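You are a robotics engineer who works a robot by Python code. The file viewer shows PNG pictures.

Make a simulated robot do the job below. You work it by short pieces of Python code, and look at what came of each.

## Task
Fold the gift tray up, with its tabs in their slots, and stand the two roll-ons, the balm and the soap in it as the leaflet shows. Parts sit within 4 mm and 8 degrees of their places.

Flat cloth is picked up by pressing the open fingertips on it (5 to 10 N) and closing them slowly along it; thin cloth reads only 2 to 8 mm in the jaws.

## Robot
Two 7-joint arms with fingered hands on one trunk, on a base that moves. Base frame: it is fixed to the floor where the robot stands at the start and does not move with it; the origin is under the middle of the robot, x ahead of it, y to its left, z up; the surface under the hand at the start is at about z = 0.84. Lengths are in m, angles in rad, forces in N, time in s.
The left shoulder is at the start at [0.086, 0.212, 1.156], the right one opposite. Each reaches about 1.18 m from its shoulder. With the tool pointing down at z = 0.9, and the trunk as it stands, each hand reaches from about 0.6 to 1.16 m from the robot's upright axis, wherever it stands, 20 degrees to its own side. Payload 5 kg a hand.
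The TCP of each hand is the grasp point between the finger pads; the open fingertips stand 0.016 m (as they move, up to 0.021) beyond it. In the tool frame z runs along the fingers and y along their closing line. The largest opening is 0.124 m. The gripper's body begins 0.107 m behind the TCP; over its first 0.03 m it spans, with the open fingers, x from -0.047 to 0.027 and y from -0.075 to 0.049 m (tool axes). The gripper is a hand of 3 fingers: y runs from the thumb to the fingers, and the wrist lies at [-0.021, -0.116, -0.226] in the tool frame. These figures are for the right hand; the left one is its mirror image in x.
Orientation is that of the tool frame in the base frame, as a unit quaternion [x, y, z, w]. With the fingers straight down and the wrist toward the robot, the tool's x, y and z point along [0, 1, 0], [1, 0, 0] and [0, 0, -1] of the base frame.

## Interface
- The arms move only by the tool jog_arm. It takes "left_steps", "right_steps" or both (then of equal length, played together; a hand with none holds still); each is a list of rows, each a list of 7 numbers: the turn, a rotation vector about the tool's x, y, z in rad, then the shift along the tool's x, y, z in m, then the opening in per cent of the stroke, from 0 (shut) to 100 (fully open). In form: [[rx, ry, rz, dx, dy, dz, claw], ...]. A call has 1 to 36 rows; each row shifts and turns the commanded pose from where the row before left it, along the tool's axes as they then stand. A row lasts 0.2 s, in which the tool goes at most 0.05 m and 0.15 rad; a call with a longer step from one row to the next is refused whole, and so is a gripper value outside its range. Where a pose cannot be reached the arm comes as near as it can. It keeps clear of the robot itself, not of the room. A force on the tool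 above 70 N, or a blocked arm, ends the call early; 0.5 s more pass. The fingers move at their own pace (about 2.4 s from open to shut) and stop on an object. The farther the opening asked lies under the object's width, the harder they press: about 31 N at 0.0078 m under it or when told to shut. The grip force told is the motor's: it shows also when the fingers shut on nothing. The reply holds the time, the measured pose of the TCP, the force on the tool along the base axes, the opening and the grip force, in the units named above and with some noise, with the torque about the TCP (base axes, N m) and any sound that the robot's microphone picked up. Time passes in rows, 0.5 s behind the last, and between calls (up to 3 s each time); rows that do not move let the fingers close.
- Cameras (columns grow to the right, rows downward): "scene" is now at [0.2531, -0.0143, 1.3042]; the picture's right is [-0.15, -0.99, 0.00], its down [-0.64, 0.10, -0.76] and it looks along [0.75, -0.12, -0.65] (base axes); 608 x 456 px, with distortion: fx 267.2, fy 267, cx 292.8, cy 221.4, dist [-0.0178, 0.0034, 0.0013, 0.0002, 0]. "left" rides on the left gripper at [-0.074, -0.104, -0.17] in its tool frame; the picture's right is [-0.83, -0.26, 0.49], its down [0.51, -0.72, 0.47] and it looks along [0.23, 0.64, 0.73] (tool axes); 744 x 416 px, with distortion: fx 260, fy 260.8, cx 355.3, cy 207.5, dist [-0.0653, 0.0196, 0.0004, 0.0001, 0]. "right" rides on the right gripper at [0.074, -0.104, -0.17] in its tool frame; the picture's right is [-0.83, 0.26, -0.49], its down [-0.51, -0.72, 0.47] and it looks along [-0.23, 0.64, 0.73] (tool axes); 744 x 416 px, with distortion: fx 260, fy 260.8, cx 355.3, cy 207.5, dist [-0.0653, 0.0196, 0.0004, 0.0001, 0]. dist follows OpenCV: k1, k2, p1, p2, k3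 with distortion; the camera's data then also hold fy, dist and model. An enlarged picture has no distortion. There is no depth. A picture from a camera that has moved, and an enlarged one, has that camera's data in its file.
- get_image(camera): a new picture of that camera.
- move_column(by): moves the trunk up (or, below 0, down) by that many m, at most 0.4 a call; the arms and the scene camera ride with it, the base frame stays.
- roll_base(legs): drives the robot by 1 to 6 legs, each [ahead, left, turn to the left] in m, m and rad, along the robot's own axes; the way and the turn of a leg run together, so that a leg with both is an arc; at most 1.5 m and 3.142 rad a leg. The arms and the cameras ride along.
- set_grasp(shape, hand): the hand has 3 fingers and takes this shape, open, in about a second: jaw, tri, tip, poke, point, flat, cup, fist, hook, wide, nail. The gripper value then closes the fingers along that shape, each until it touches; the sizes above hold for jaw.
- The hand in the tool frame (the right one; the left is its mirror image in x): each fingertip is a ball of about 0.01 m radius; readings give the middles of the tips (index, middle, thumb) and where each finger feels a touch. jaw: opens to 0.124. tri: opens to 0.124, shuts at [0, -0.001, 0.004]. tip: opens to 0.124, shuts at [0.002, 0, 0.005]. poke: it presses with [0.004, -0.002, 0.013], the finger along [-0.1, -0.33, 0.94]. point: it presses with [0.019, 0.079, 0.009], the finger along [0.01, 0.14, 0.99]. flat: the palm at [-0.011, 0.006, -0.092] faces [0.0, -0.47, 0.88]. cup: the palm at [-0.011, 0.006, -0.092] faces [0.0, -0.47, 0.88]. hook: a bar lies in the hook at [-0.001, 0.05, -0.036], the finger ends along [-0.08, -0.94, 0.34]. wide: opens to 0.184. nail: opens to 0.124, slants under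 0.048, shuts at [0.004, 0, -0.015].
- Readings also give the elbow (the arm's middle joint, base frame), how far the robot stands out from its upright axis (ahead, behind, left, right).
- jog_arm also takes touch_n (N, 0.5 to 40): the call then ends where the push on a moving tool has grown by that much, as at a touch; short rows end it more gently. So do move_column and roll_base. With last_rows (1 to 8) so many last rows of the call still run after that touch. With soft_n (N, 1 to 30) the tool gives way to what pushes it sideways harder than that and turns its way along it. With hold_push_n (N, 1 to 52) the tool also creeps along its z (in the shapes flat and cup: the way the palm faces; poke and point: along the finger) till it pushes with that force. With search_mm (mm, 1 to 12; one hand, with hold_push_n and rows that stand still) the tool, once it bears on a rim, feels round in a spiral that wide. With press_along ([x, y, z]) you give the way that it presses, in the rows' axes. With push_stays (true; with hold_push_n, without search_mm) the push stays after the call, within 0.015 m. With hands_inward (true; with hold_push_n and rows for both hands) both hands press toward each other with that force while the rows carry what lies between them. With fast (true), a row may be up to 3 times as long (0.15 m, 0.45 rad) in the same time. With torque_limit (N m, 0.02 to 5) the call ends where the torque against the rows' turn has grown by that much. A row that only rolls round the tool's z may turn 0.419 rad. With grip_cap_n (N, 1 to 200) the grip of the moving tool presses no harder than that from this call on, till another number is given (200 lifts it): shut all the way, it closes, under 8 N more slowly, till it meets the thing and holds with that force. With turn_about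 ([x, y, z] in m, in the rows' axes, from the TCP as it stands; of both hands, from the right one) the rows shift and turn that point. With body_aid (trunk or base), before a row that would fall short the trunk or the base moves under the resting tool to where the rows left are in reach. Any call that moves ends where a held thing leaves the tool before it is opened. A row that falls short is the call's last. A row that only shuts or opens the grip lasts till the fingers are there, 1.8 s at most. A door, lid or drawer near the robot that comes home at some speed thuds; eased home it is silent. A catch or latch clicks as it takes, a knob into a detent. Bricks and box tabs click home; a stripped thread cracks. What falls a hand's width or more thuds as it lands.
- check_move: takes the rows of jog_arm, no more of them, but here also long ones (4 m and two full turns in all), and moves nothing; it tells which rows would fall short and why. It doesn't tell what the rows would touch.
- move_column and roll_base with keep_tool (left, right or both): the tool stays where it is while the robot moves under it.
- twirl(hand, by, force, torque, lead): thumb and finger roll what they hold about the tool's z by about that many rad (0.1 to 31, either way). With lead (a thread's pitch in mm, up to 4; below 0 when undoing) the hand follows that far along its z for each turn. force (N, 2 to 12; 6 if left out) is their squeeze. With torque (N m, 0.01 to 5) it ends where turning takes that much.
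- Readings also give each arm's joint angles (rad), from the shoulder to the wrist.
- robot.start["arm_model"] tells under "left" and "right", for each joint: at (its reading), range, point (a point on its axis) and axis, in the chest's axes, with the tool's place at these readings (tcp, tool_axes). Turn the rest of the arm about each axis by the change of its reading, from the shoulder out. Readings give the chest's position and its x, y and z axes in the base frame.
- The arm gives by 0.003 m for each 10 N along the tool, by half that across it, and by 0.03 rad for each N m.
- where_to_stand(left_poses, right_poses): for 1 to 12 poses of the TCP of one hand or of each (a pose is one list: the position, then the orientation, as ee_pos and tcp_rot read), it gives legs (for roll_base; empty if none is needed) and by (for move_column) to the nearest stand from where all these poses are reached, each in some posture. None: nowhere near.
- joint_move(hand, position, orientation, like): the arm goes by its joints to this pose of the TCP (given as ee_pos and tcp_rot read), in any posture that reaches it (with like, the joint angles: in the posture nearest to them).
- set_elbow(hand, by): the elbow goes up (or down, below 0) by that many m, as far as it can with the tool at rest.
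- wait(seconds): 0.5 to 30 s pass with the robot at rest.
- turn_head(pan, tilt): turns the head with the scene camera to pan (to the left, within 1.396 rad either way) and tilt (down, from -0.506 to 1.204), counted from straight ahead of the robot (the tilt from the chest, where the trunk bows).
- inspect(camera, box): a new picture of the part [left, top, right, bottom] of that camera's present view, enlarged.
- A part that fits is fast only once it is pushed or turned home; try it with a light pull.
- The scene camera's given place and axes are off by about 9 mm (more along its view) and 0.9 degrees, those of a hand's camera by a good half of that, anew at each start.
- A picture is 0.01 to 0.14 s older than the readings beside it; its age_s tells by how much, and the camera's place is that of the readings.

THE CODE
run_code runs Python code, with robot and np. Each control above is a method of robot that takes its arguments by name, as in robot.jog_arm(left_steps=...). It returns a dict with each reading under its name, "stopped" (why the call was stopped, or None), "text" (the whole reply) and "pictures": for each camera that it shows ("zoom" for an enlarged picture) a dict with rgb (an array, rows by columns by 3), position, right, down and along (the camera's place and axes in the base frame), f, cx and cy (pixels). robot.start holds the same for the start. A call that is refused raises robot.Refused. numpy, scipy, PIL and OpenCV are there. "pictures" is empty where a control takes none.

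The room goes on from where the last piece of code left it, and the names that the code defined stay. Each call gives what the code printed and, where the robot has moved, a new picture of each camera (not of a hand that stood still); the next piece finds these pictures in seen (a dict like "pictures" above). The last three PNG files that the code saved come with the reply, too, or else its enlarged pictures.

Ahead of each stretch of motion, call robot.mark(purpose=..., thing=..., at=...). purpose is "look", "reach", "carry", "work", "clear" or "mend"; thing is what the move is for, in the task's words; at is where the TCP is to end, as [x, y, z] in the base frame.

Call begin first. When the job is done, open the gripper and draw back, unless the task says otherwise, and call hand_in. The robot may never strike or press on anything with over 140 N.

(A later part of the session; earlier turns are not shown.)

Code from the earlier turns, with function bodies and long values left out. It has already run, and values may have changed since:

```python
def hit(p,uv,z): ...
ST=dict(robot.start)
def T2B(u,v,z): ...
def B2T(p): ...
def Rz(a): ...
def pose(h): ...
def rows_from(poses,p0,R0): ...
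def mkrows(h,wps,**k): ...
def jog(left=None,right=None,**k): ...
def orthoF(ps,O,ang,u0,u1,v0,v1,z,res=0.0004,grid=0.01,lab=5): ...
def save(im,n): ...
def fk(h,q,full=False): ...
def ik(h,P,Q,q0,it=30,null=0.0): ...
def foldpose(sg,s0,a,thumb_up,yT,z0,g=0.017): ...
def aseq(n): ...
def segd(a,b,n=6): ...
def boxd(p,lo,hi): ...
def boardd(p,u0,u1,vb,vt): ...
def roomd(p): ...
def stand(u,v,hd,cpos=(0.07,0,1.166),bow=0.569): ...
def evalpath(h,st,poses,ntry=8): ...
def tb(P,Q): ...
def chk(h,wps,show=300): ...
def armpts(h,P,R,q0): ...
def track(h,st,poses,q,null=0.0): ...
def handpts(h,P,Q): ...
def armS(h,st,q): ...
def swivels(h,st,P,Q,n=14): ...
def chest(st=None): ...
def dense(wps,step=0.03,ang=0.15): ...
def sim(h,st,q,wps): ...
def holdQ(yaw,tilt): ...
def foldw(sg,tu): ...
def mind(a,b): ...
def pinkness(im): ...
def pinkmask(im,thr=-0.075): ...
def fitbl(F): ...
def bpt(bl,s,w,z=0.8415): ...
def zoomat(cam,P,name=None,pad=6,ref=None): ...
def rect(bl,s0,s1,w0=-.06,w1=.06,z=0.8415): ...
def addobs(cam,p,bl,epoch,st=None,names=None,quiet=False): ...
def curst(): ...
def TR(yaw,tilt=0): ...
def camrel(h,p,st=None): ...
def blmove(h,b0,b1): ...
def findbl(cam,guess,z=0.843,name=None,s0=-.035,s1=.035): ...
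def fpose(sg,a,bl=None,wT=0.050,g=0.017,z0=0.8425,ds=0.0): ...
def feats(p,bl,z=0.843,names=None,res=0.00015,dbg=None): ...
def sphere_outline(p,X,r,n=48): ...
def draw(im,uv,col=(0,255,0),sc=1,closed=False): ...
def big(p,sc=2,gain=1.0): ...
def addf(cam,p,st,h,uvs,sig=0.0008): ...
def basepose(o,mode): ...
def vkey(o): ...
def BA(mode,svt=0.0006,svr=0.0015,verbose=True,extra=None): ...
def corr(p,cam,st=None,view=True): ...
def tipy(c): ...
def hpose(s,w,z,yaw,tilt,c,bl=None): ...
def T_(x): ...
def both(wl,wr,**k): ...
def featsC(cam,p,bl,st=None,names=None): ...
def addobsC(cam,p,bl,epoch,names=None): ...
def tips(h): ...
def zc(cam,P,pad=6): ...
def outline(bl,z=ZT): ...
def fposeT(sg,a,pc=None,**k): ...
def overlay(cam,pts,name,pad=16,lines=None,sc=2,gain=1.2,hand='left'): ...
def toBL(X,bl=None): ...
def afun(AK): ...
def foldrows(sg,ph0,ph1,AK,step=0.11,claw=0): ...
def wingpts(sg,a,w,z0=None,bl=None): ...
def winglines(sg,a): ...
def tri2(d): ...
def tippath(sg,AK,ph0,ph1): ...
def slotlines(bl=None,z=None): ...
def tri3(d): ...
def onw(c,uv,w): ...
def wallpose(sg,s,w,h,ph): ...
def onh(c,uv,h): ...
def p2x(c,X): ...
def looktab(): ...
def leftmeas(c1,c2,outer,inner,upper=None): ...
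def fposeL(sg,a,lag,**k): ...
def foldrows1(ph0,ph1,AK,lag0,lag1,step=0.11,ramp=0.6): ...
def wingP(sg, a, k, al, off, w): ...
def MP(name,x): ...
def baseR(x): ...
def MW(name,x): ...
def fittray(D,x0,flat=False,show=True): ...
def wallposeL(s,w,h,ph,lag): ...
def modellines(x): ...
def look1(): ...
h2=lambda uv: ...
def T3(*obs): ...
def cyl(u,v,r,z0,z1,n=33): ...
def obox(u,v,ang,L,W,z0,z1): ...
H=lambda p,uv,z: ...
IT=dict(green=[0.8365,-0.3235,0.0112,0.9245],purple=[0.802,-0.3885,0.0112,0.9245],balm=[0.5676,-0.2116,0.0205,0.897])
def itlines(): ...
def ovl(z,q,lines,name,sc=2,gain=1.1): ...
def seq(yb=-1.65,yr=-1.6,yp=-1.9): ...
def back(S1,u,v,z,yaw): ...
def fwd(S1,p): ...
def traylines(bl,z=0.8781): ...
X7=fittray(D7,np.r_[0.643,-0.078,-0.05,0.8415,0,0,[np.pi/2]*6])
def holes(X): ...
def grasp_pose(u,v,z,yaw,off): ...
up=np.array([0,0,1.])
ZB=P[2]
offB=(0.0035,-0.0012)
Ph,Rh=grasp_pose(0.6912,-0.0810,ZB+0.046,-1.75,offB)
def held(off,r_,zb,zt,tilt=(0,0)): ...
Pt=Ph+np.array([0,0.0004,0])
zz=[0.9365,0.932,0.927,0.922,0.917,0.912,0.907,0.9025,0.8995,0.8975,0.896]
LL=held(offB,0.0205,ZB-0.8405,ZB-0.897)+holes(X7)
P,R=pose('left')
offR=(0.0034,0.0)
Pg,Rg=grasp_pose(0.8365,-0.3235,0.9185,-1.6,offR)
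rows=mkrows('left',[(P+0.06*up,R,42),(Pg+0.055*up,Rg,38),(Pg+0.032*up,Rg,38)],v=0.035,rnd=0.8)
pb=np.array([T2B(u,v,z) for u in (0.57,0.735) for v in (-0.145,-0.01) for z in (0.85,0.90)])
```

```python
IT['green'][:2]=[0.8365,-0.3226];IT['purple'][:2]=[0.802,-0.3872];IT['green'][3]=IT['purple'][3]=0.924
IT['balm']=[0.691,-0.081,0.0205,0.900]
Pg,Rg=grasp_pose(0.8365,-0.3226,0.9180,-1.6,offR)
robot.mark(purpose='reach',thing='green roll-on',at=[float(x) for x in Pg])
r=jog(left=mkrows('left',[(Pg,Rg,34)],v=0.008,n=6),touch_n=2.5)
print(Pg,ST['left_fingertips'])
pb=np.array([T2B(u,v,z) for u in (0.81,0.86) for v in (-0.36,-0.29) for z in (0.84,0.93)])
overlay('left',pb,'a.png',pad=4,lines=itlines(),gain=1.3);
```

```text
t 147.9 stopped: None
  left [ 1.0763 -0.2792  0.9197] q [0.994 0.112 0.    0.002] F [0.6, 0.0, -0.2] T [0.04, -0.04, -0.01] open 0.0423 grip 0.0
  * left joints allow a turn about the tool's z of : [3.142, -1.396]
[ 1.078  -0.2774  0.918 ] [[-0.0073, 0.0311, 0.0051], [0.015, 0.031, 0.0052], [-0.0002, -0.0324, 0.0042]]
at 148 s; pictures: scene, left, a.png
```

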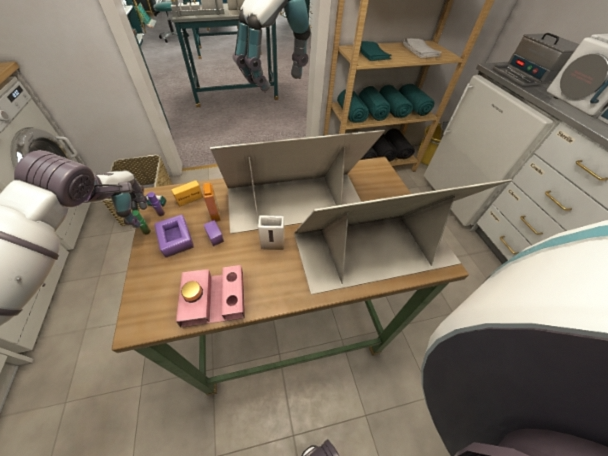

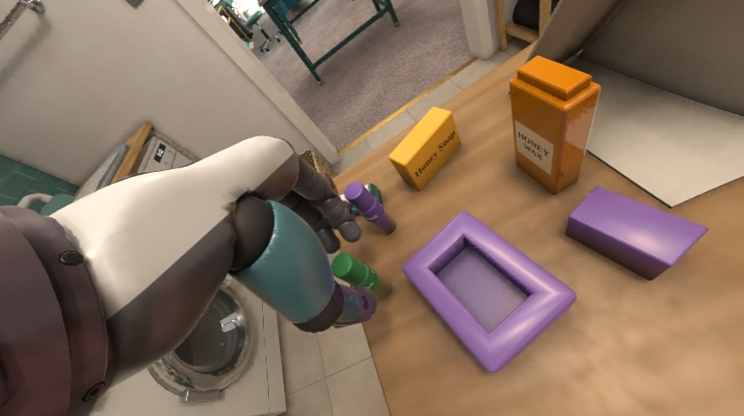

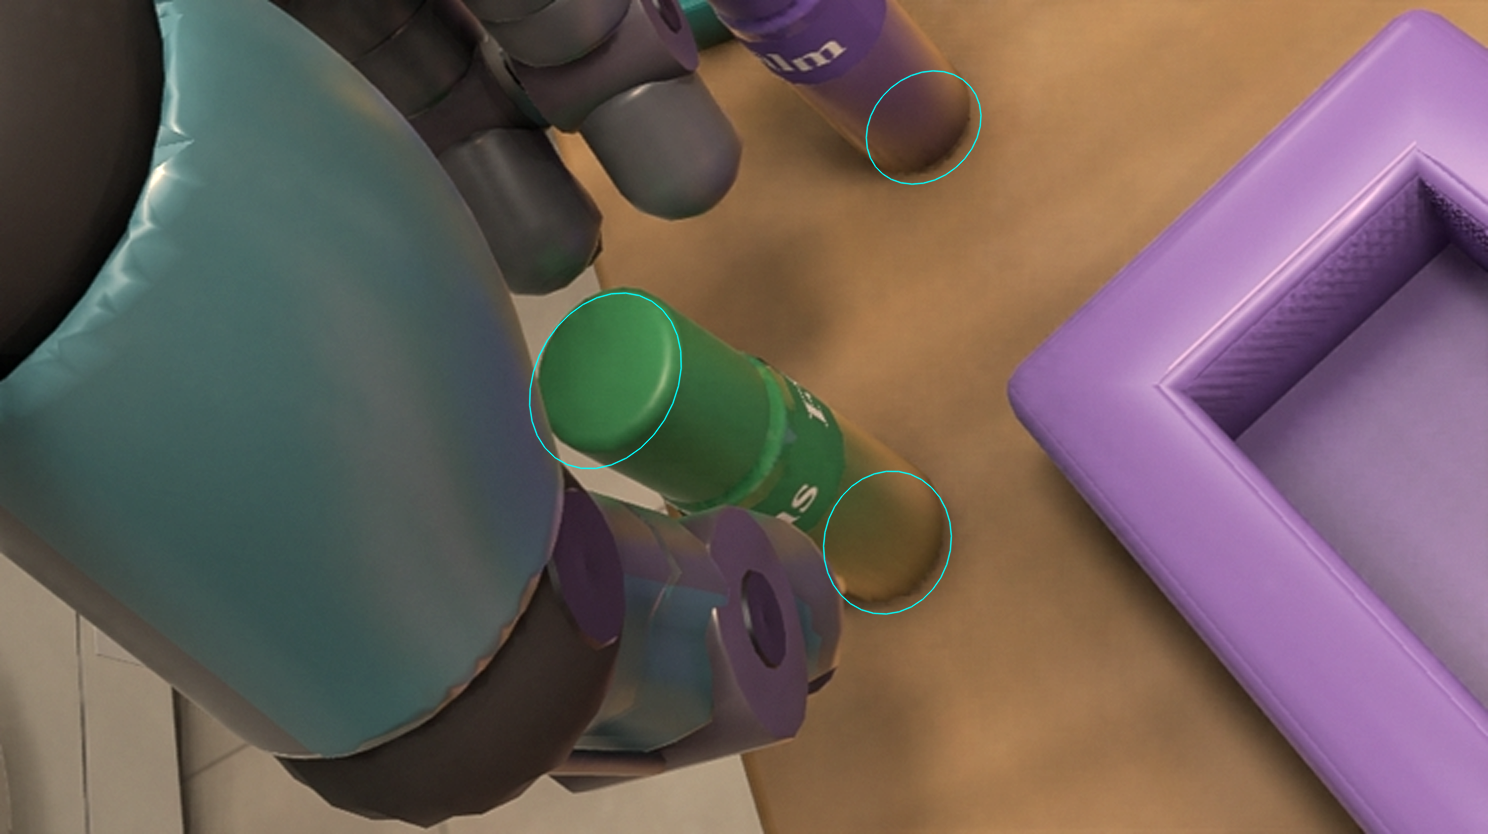

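```python
zq,qq,_=overlay('left',pb,None,pad=4)
P,R=pose('left')
c=R.inv().apply(hit(qq,h2((608,371)),0.924)-P);print('cap in tool',c)
Pc=P+R.apply([c[0]-0.0034,c[1]-0.0,0.001])
r=jog(left=rows_from([(Pc,R,28),(Pc,R,22),(Pc,R,0),(Pc,R,0)],P,R),grip_cap_n=12)
print(ST['left_fingertips'])
ZG=pose('left')[0][2]
LL=held(offR,0.0107,ZG-0.841,ZG-0.924)
overlay('left',pb,'a.png',pad=4,lines=LL,gain=1.3);overlay('scene',pb,'b.png',pad=4,lines=LL,gain=1.3);
```

```text
cap in tool [ 0.0046 -0.0008 -0.0043]
t 149.9 stopped: None
  left [ 1.0794 -0.2773  0.918 ] q [0.994 0.112 0.    0.002] F [0.3, 0.0, -0.3] T [0.02, 0.0, 0.0] open 0.0153 grip 7.9
  * left_mean force : [0.17, 0.02, 0.15]
  * left_touch : [[-0.003, 0.0091, 0.004], [0.0108, 0.0099, 0.0053], [0.0017, -0.0091, 0.0023]]
  * right_mean force : [-0.15, 0.1, 0.05]
  * left joints allow a turn about the tool's z of : [3.142, -1.396]
[[-0.0091, 0.0135, 0.0043], [0.0158, 0.0161, 0.0051], [0.0005, -0.0177, 0.0028]]
at 150 s; pictures: scene, left, a.png, b.png
```

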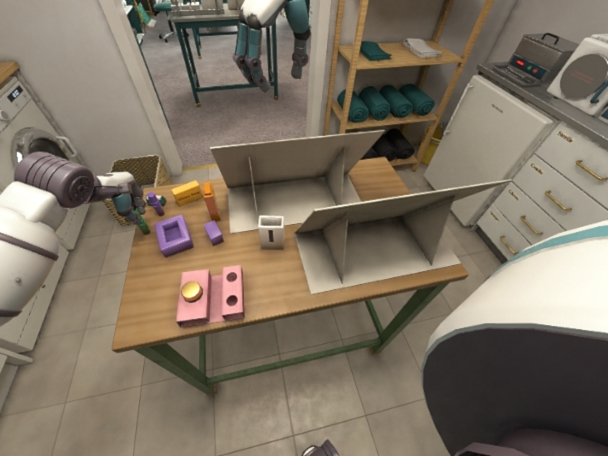

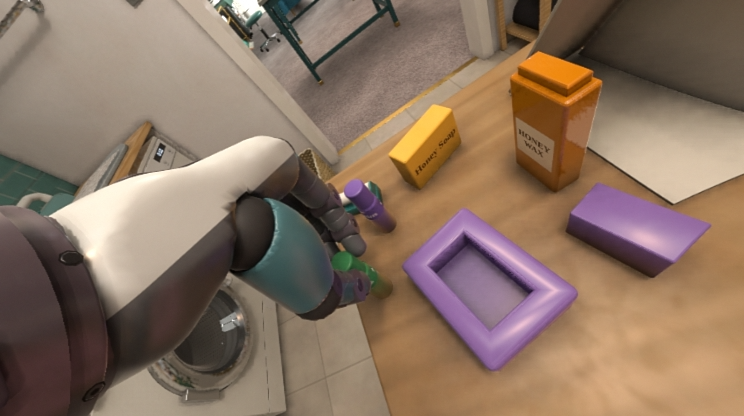

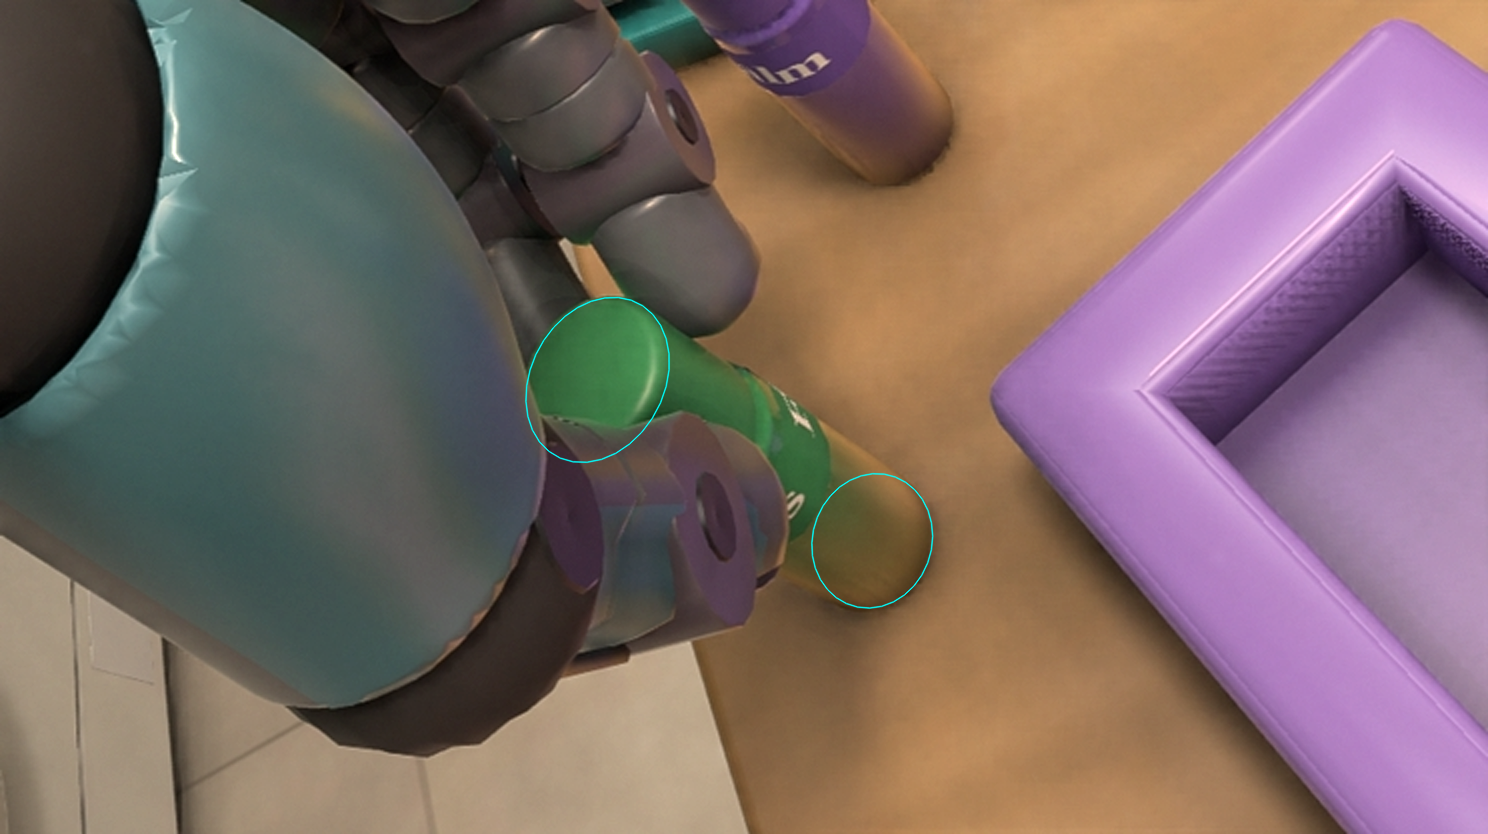

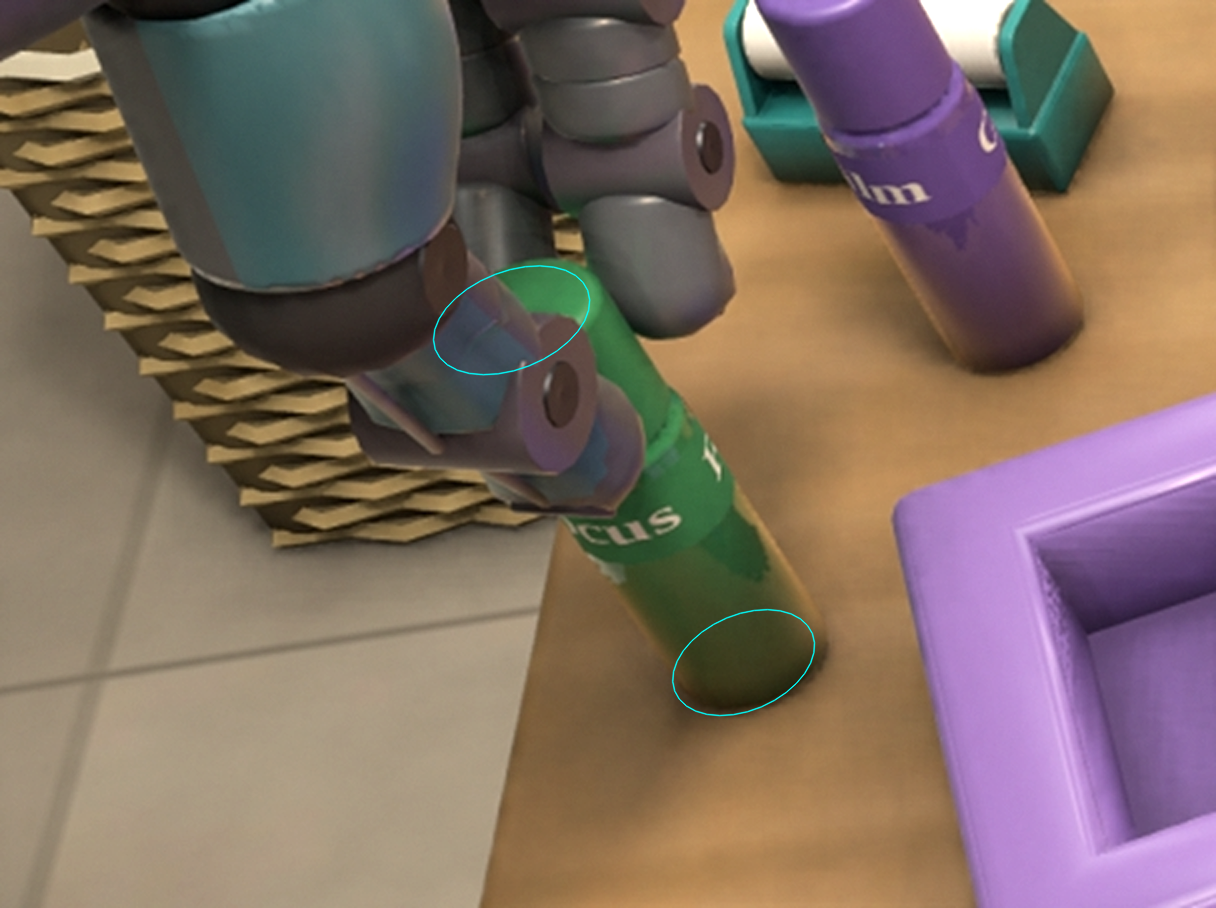

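```python
P,R=pose('left')
Ph,Rh=grasp_pose(0.6046,-0.0455,ZG+0.046,-1.95,offR)
robot.mark(purpose='carry',thing='green roll-on',at=[float(Ph[0]),float(Ph[1]),float(ZG+0.003)])
rows=mkrows('left',[(P+0.08*up,R,0),(Ph+0.03*up,Rh,0),(Ph,Rh,0)],v=0.03,rnd=1.0);print(len(rows))
print(robot.check_move(left_steps=rows)['text'][:80])
r=jog(left=rows)
print(ST['left_fingertips'],Ph,ST['left_joint angles'])
LL=held(offR,0.0107,ZG-0.841,ZG-0.924)+holes(X7)
pb=np.array([T2B(u,v,z) for u in (0.585,0.625) for v in (-0.07,-0.025) for z in (0.87,0.975)])
zRa,qRa,_=overlay('right',pb,'a.png',pad=4,lines=LL,gain=1.3);zLa,qLa,_=overlay('left',pb,'b.png',pad=4,lines=LL,gain=1.3);zSa,qSa,_=overlay('scene',pb,'c.png',pad=4,lines=LL);
```

```text
18
every row is in reach
left fingertips at the last pose, as now bent (base frame)
t 154.4 stopped: None
  left [ 0.7837 -0.0661  0.9648] q [ 0.998 -0.065 -0.002 -0.004] F [-0.2, 0.1, -0.2] T [0.0, -0.02, -0.01] open 0.0106 grip 8.3
  * left_touch : [[-0.0028, 0.0078, 0.0056], [0.0117, 0.0102, 0.0051], [0.0019, -0.0098, 0.0041]]
  * left joints allow a turn about the tool's z of : [4.189, -0.698]
[[-0.0089, 0.0133, 0.0052], [0.0164, 0.0166, 0.0054], [-0.0005, -0.0164, 0.0039]] [ 0.7847 -0.0651  0.964 ] [1.133, 0.504, -1.148, 2.379, 0.606, -1.557, 0.733]
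at 154 s; pictures: scene, left, a.png, b.png, c.png
```

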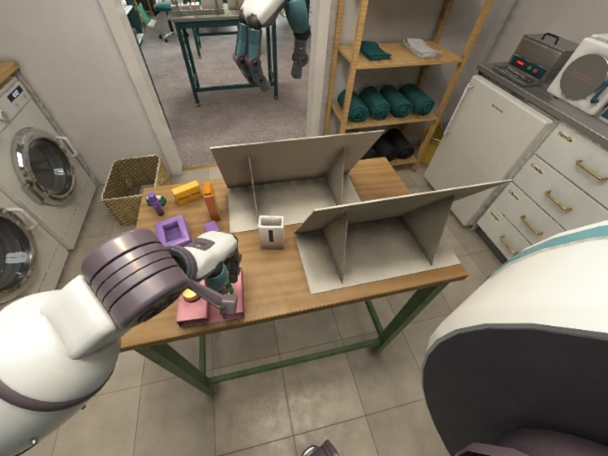

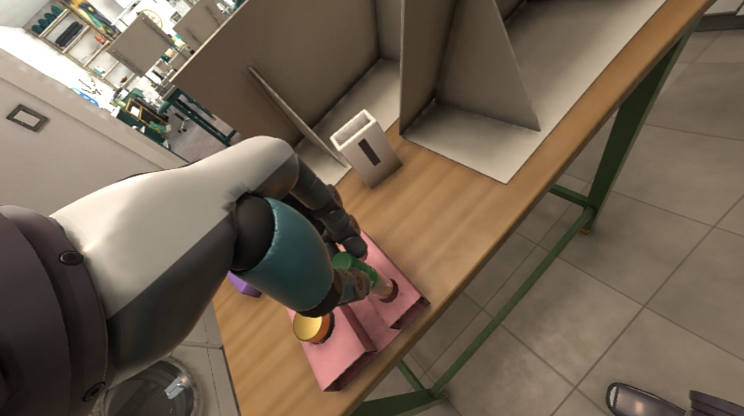

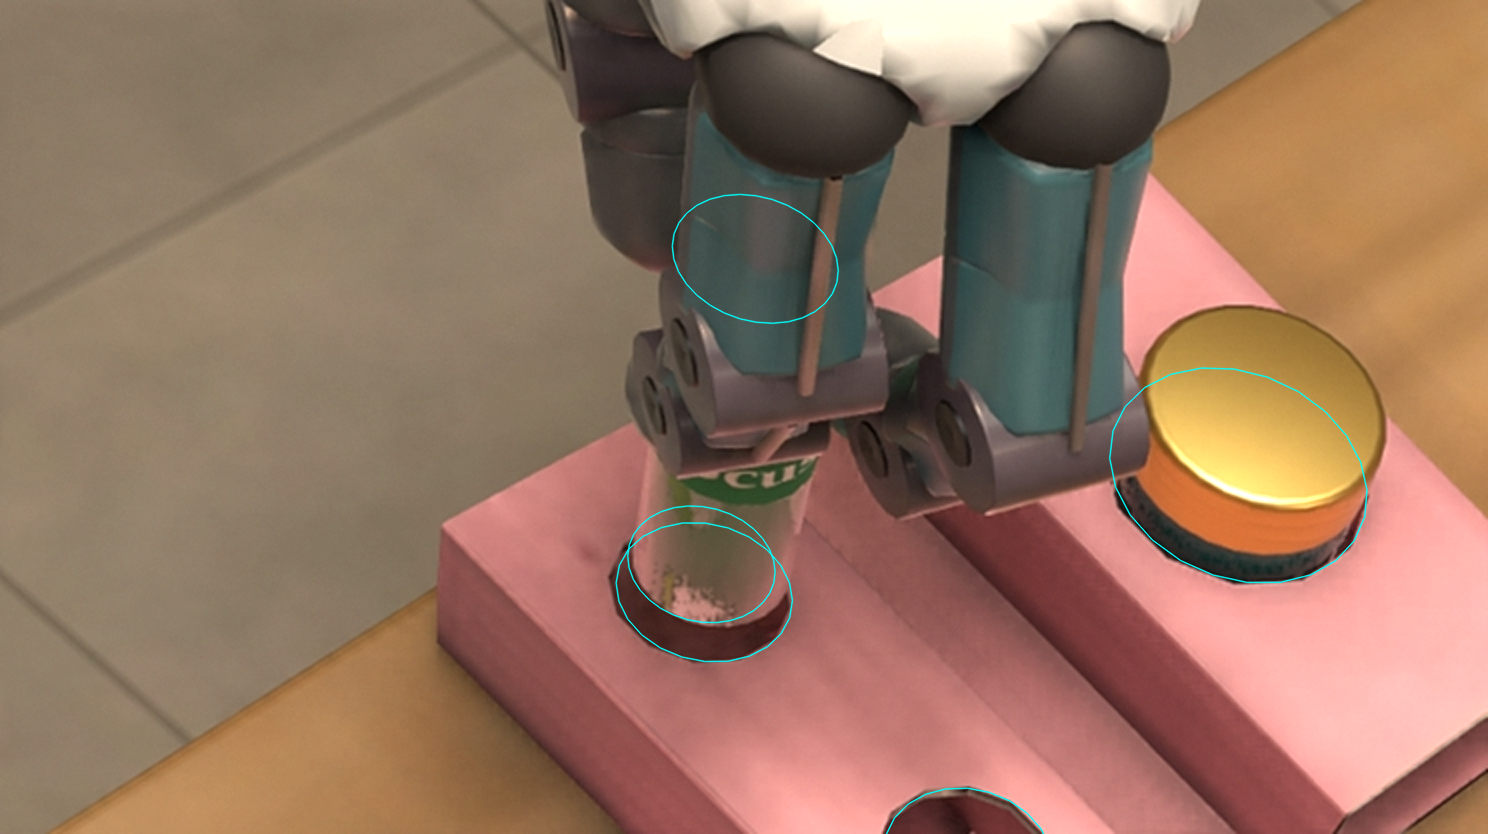

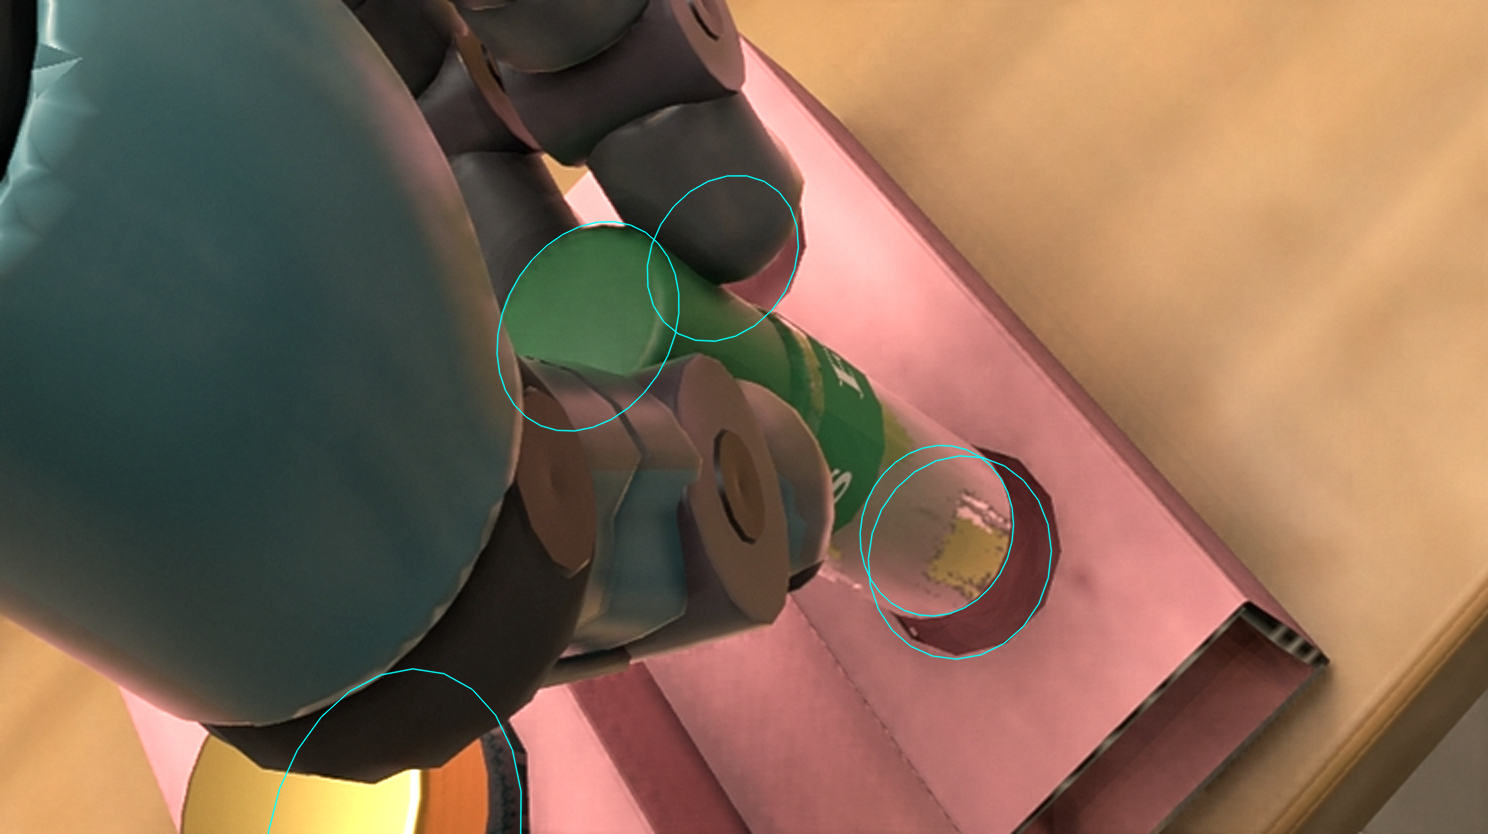

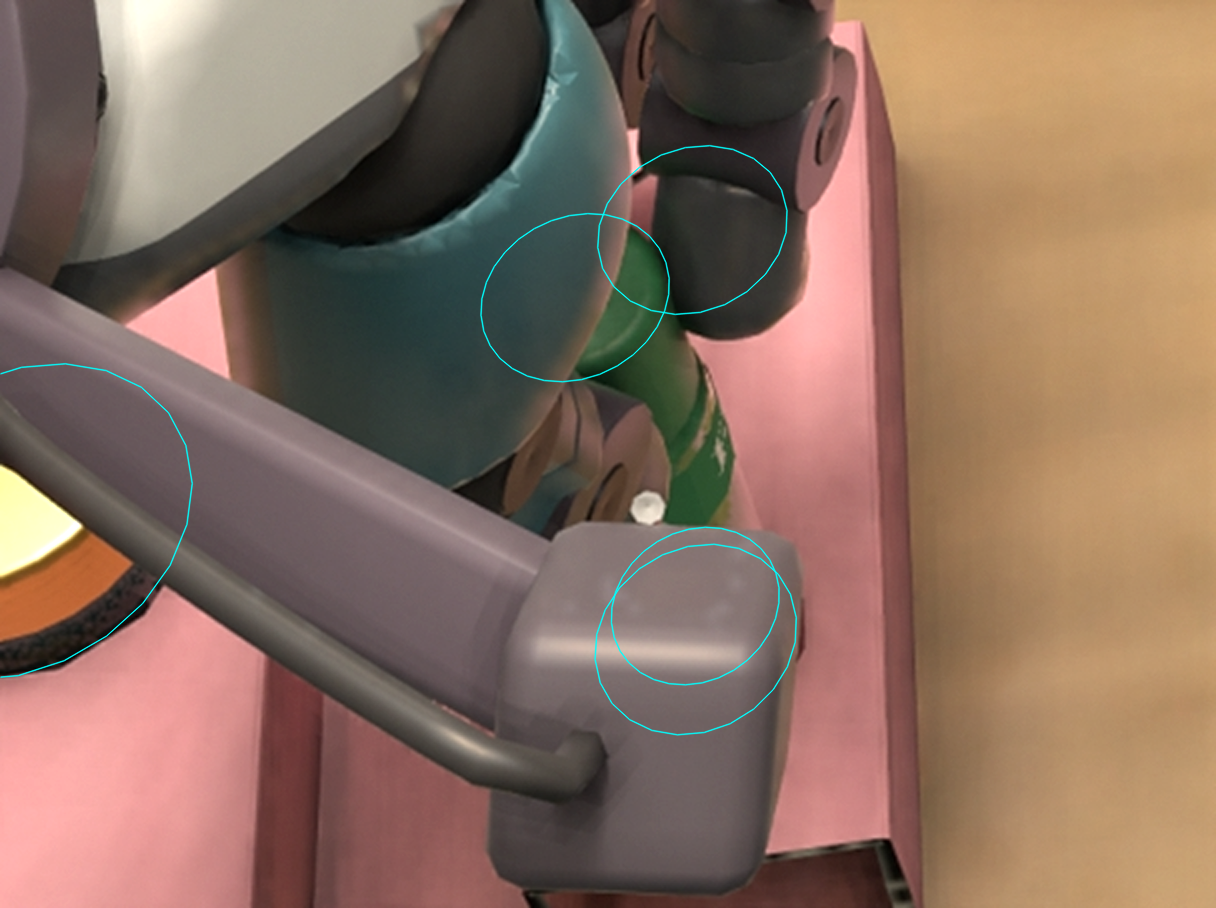

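```python
P,R=pose('left')
print(B2T(LL[0][:-1].mean(0)),B2T(MW('H1p',X7)))
Pt=P+np.array([0.0004,0.0003,0]);Pt[2]=ZG+0.003
robot.mark(purpose='carry',thing='green roll-on',at=[float(x) for x in Pt])
zz=ZG+np.array([0.0435,0.039,0.034,0.029,0.024,0.019,0.014,0.0095,0.006,0.0038,0.0025])
r=jog(left=rows_from([(np.r_[Pt[:2],z_],R,0) for z_ in zz],P,R),touch_n=2.0)
print(ST['left_fingertips'])
LL=held(offR,0.0107,ZG-0.841,ZG-0.924)+holes(X7)
pb=np.array([T2B(u,v,z) for u in (0.575,0.635) for v in (-0.08,-0.015) for z in (0.85,0.93)])
overlay('right',pb,'a.png',pad=4,lines=LL,gain=1.3);overlay('left',pb,'b.png',pad=4,lines=LL,gain=1.3);
```

```text
[ 0.6033 -0.0456  0.8878] [ 0.6048 -0.0457  0.8779]
t 156.9 stopped: None
  left [ 0.7854 -0.0645  0.9214] q [ 0.998 -0.065 -0.002 -0.005] F [-0.1, 0.6, 1.1] T [0.0, 0.05, 0.0] open 0.0107 grip 8.1
  * left_touch : [[-0.0032, 0.0084, 0.0044], [0.011, 0.0104, 0.0056], [0.0018, -0.009, 0.0042]]
  * left joints allow a turn about the tool's z of : [4.189, -0.698]
[[-0.0089, 0.0133, 0.0052], [0.0164, 0.0166, 0.0054], [-0.0005, -0.0164, 0.0039]]
at 157 s; pictures: scene, left, a.png, b.png
```

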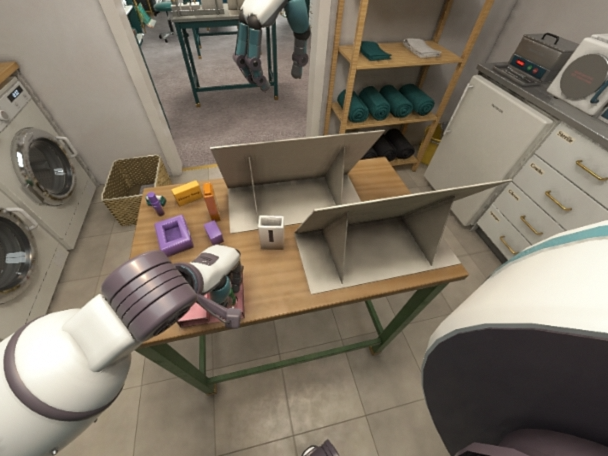

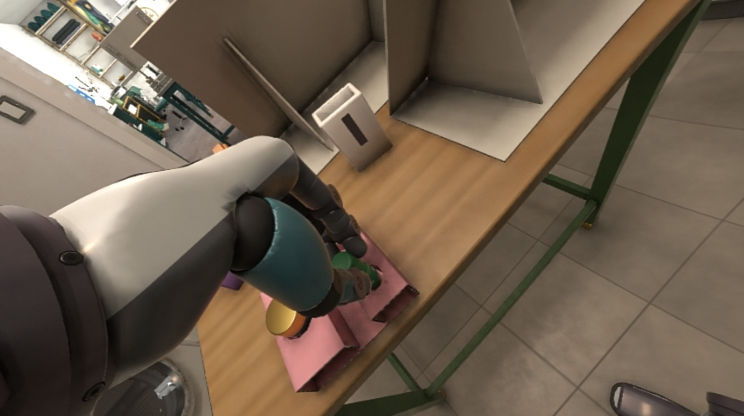

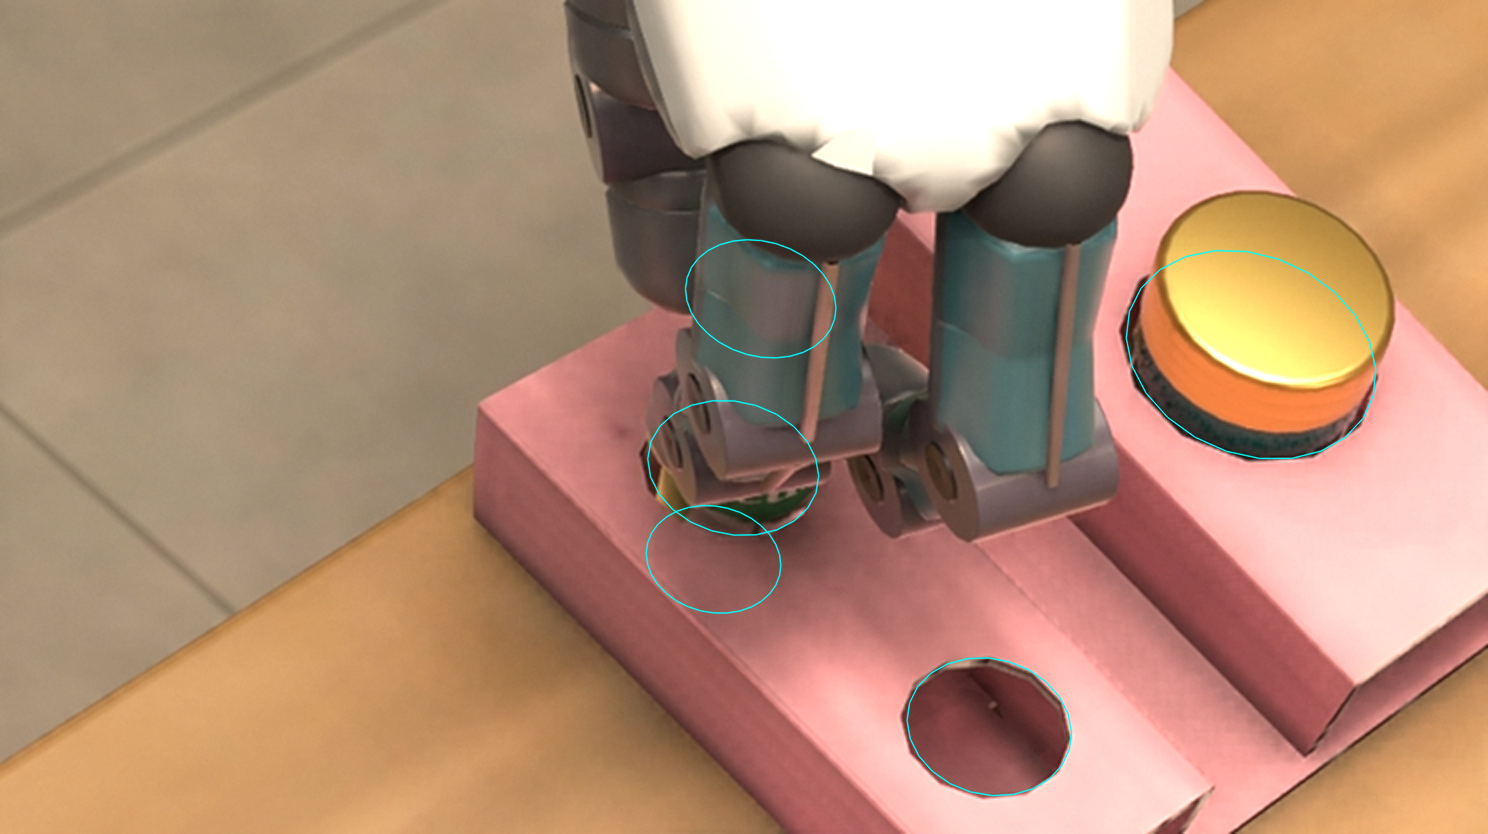

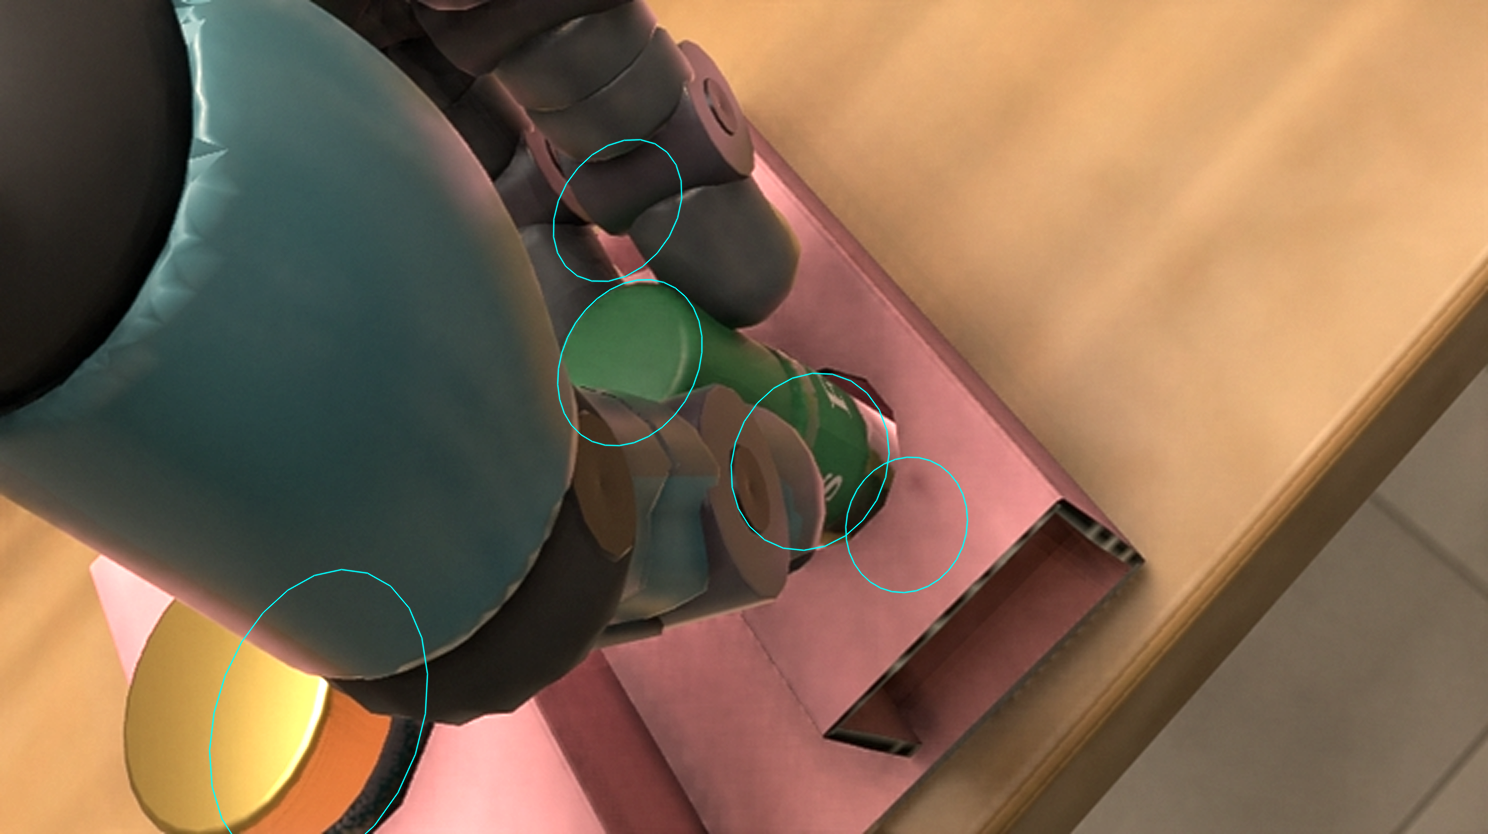

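```python
P,R=pose('left')
robot.mark(purpose='clear',thing='green roll-on',at=[float(x) for x in P+0.03*up])
r=jog(left=rows_from([(P,R,30)],P,R))
P,R=pose('left')
Pg,Rg=grasp_pose(0.802,-0.3877,0.9180,-1.7,offR)
robot.mark(purpose='reach',thing='purple roll-on',at=[float(x) for x in Pg])
rows=mkrows('left',[(P+0.066*up,R,30),(Pg+0.06*up,Rg,34),(Pg+0.032*up,Rg,34)],v=0.035,rnd=0.8);print(len(rows))
r=jog(left=rows)
print(Pg)
IT['green']=[0.6048,-0.0457,0.0107,0.927]
pb=np.array([T2B(u,v,z) for u in (0.67,0.83) for v in (-0.47,-0.36) for z in (0.84,0.93)])
zLp,qLp,_=overlay('left',pb,'a.png',pad=4,lines=itlines(),gain=1.3);zSp,qSp,_=overlay('scene',pb,'b.png',pad=4,lines=itlines());
pb=np.array([T2B(u,v,z) for u in (0.57,0.735) for v in (-0.145,-0.01) for z in (0.85,0.93)])
overlay('right',pb,'c.png',pad=2,lines=holes(X7)+modellines(X7)+cyl(0.6048,-0.0457,0.0107,0.927,0.927),gain=1.1);
```

```text
t 158.4 stopped: None
  left [ 0.7855 -0.0645  0.9214] q [ 0.998 -0.065 -0.001 -0.004] F [-0.3, 1.0, -0.9] T [0.02, 0.0, -0.04] open 0.0335 grip 0.1
  * left_mean force : [-0.1, 0.0, 0.19]
  * right_mean force : [-0.06, 0.04, 0.37]
  * left joints allow a turn about the tool's z of : [4.189, -0.698]
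16
t 162.1 stopped: None
  left [ 1.0604 -0.3497  0.9515] q [0.998 0.062 0.002 0.002] F [-0.3, -0.1, 0.1] T [0.02, 0.0, -0.03] open 0.0388 grip 0.1
  * left joints allow a turn about the tool's z of : [1.745, -1.571]
[ 1.0606 -0.3486  0.918 ]
at 162 s; pictures: scene, left, a.png, b.png, c.png
```

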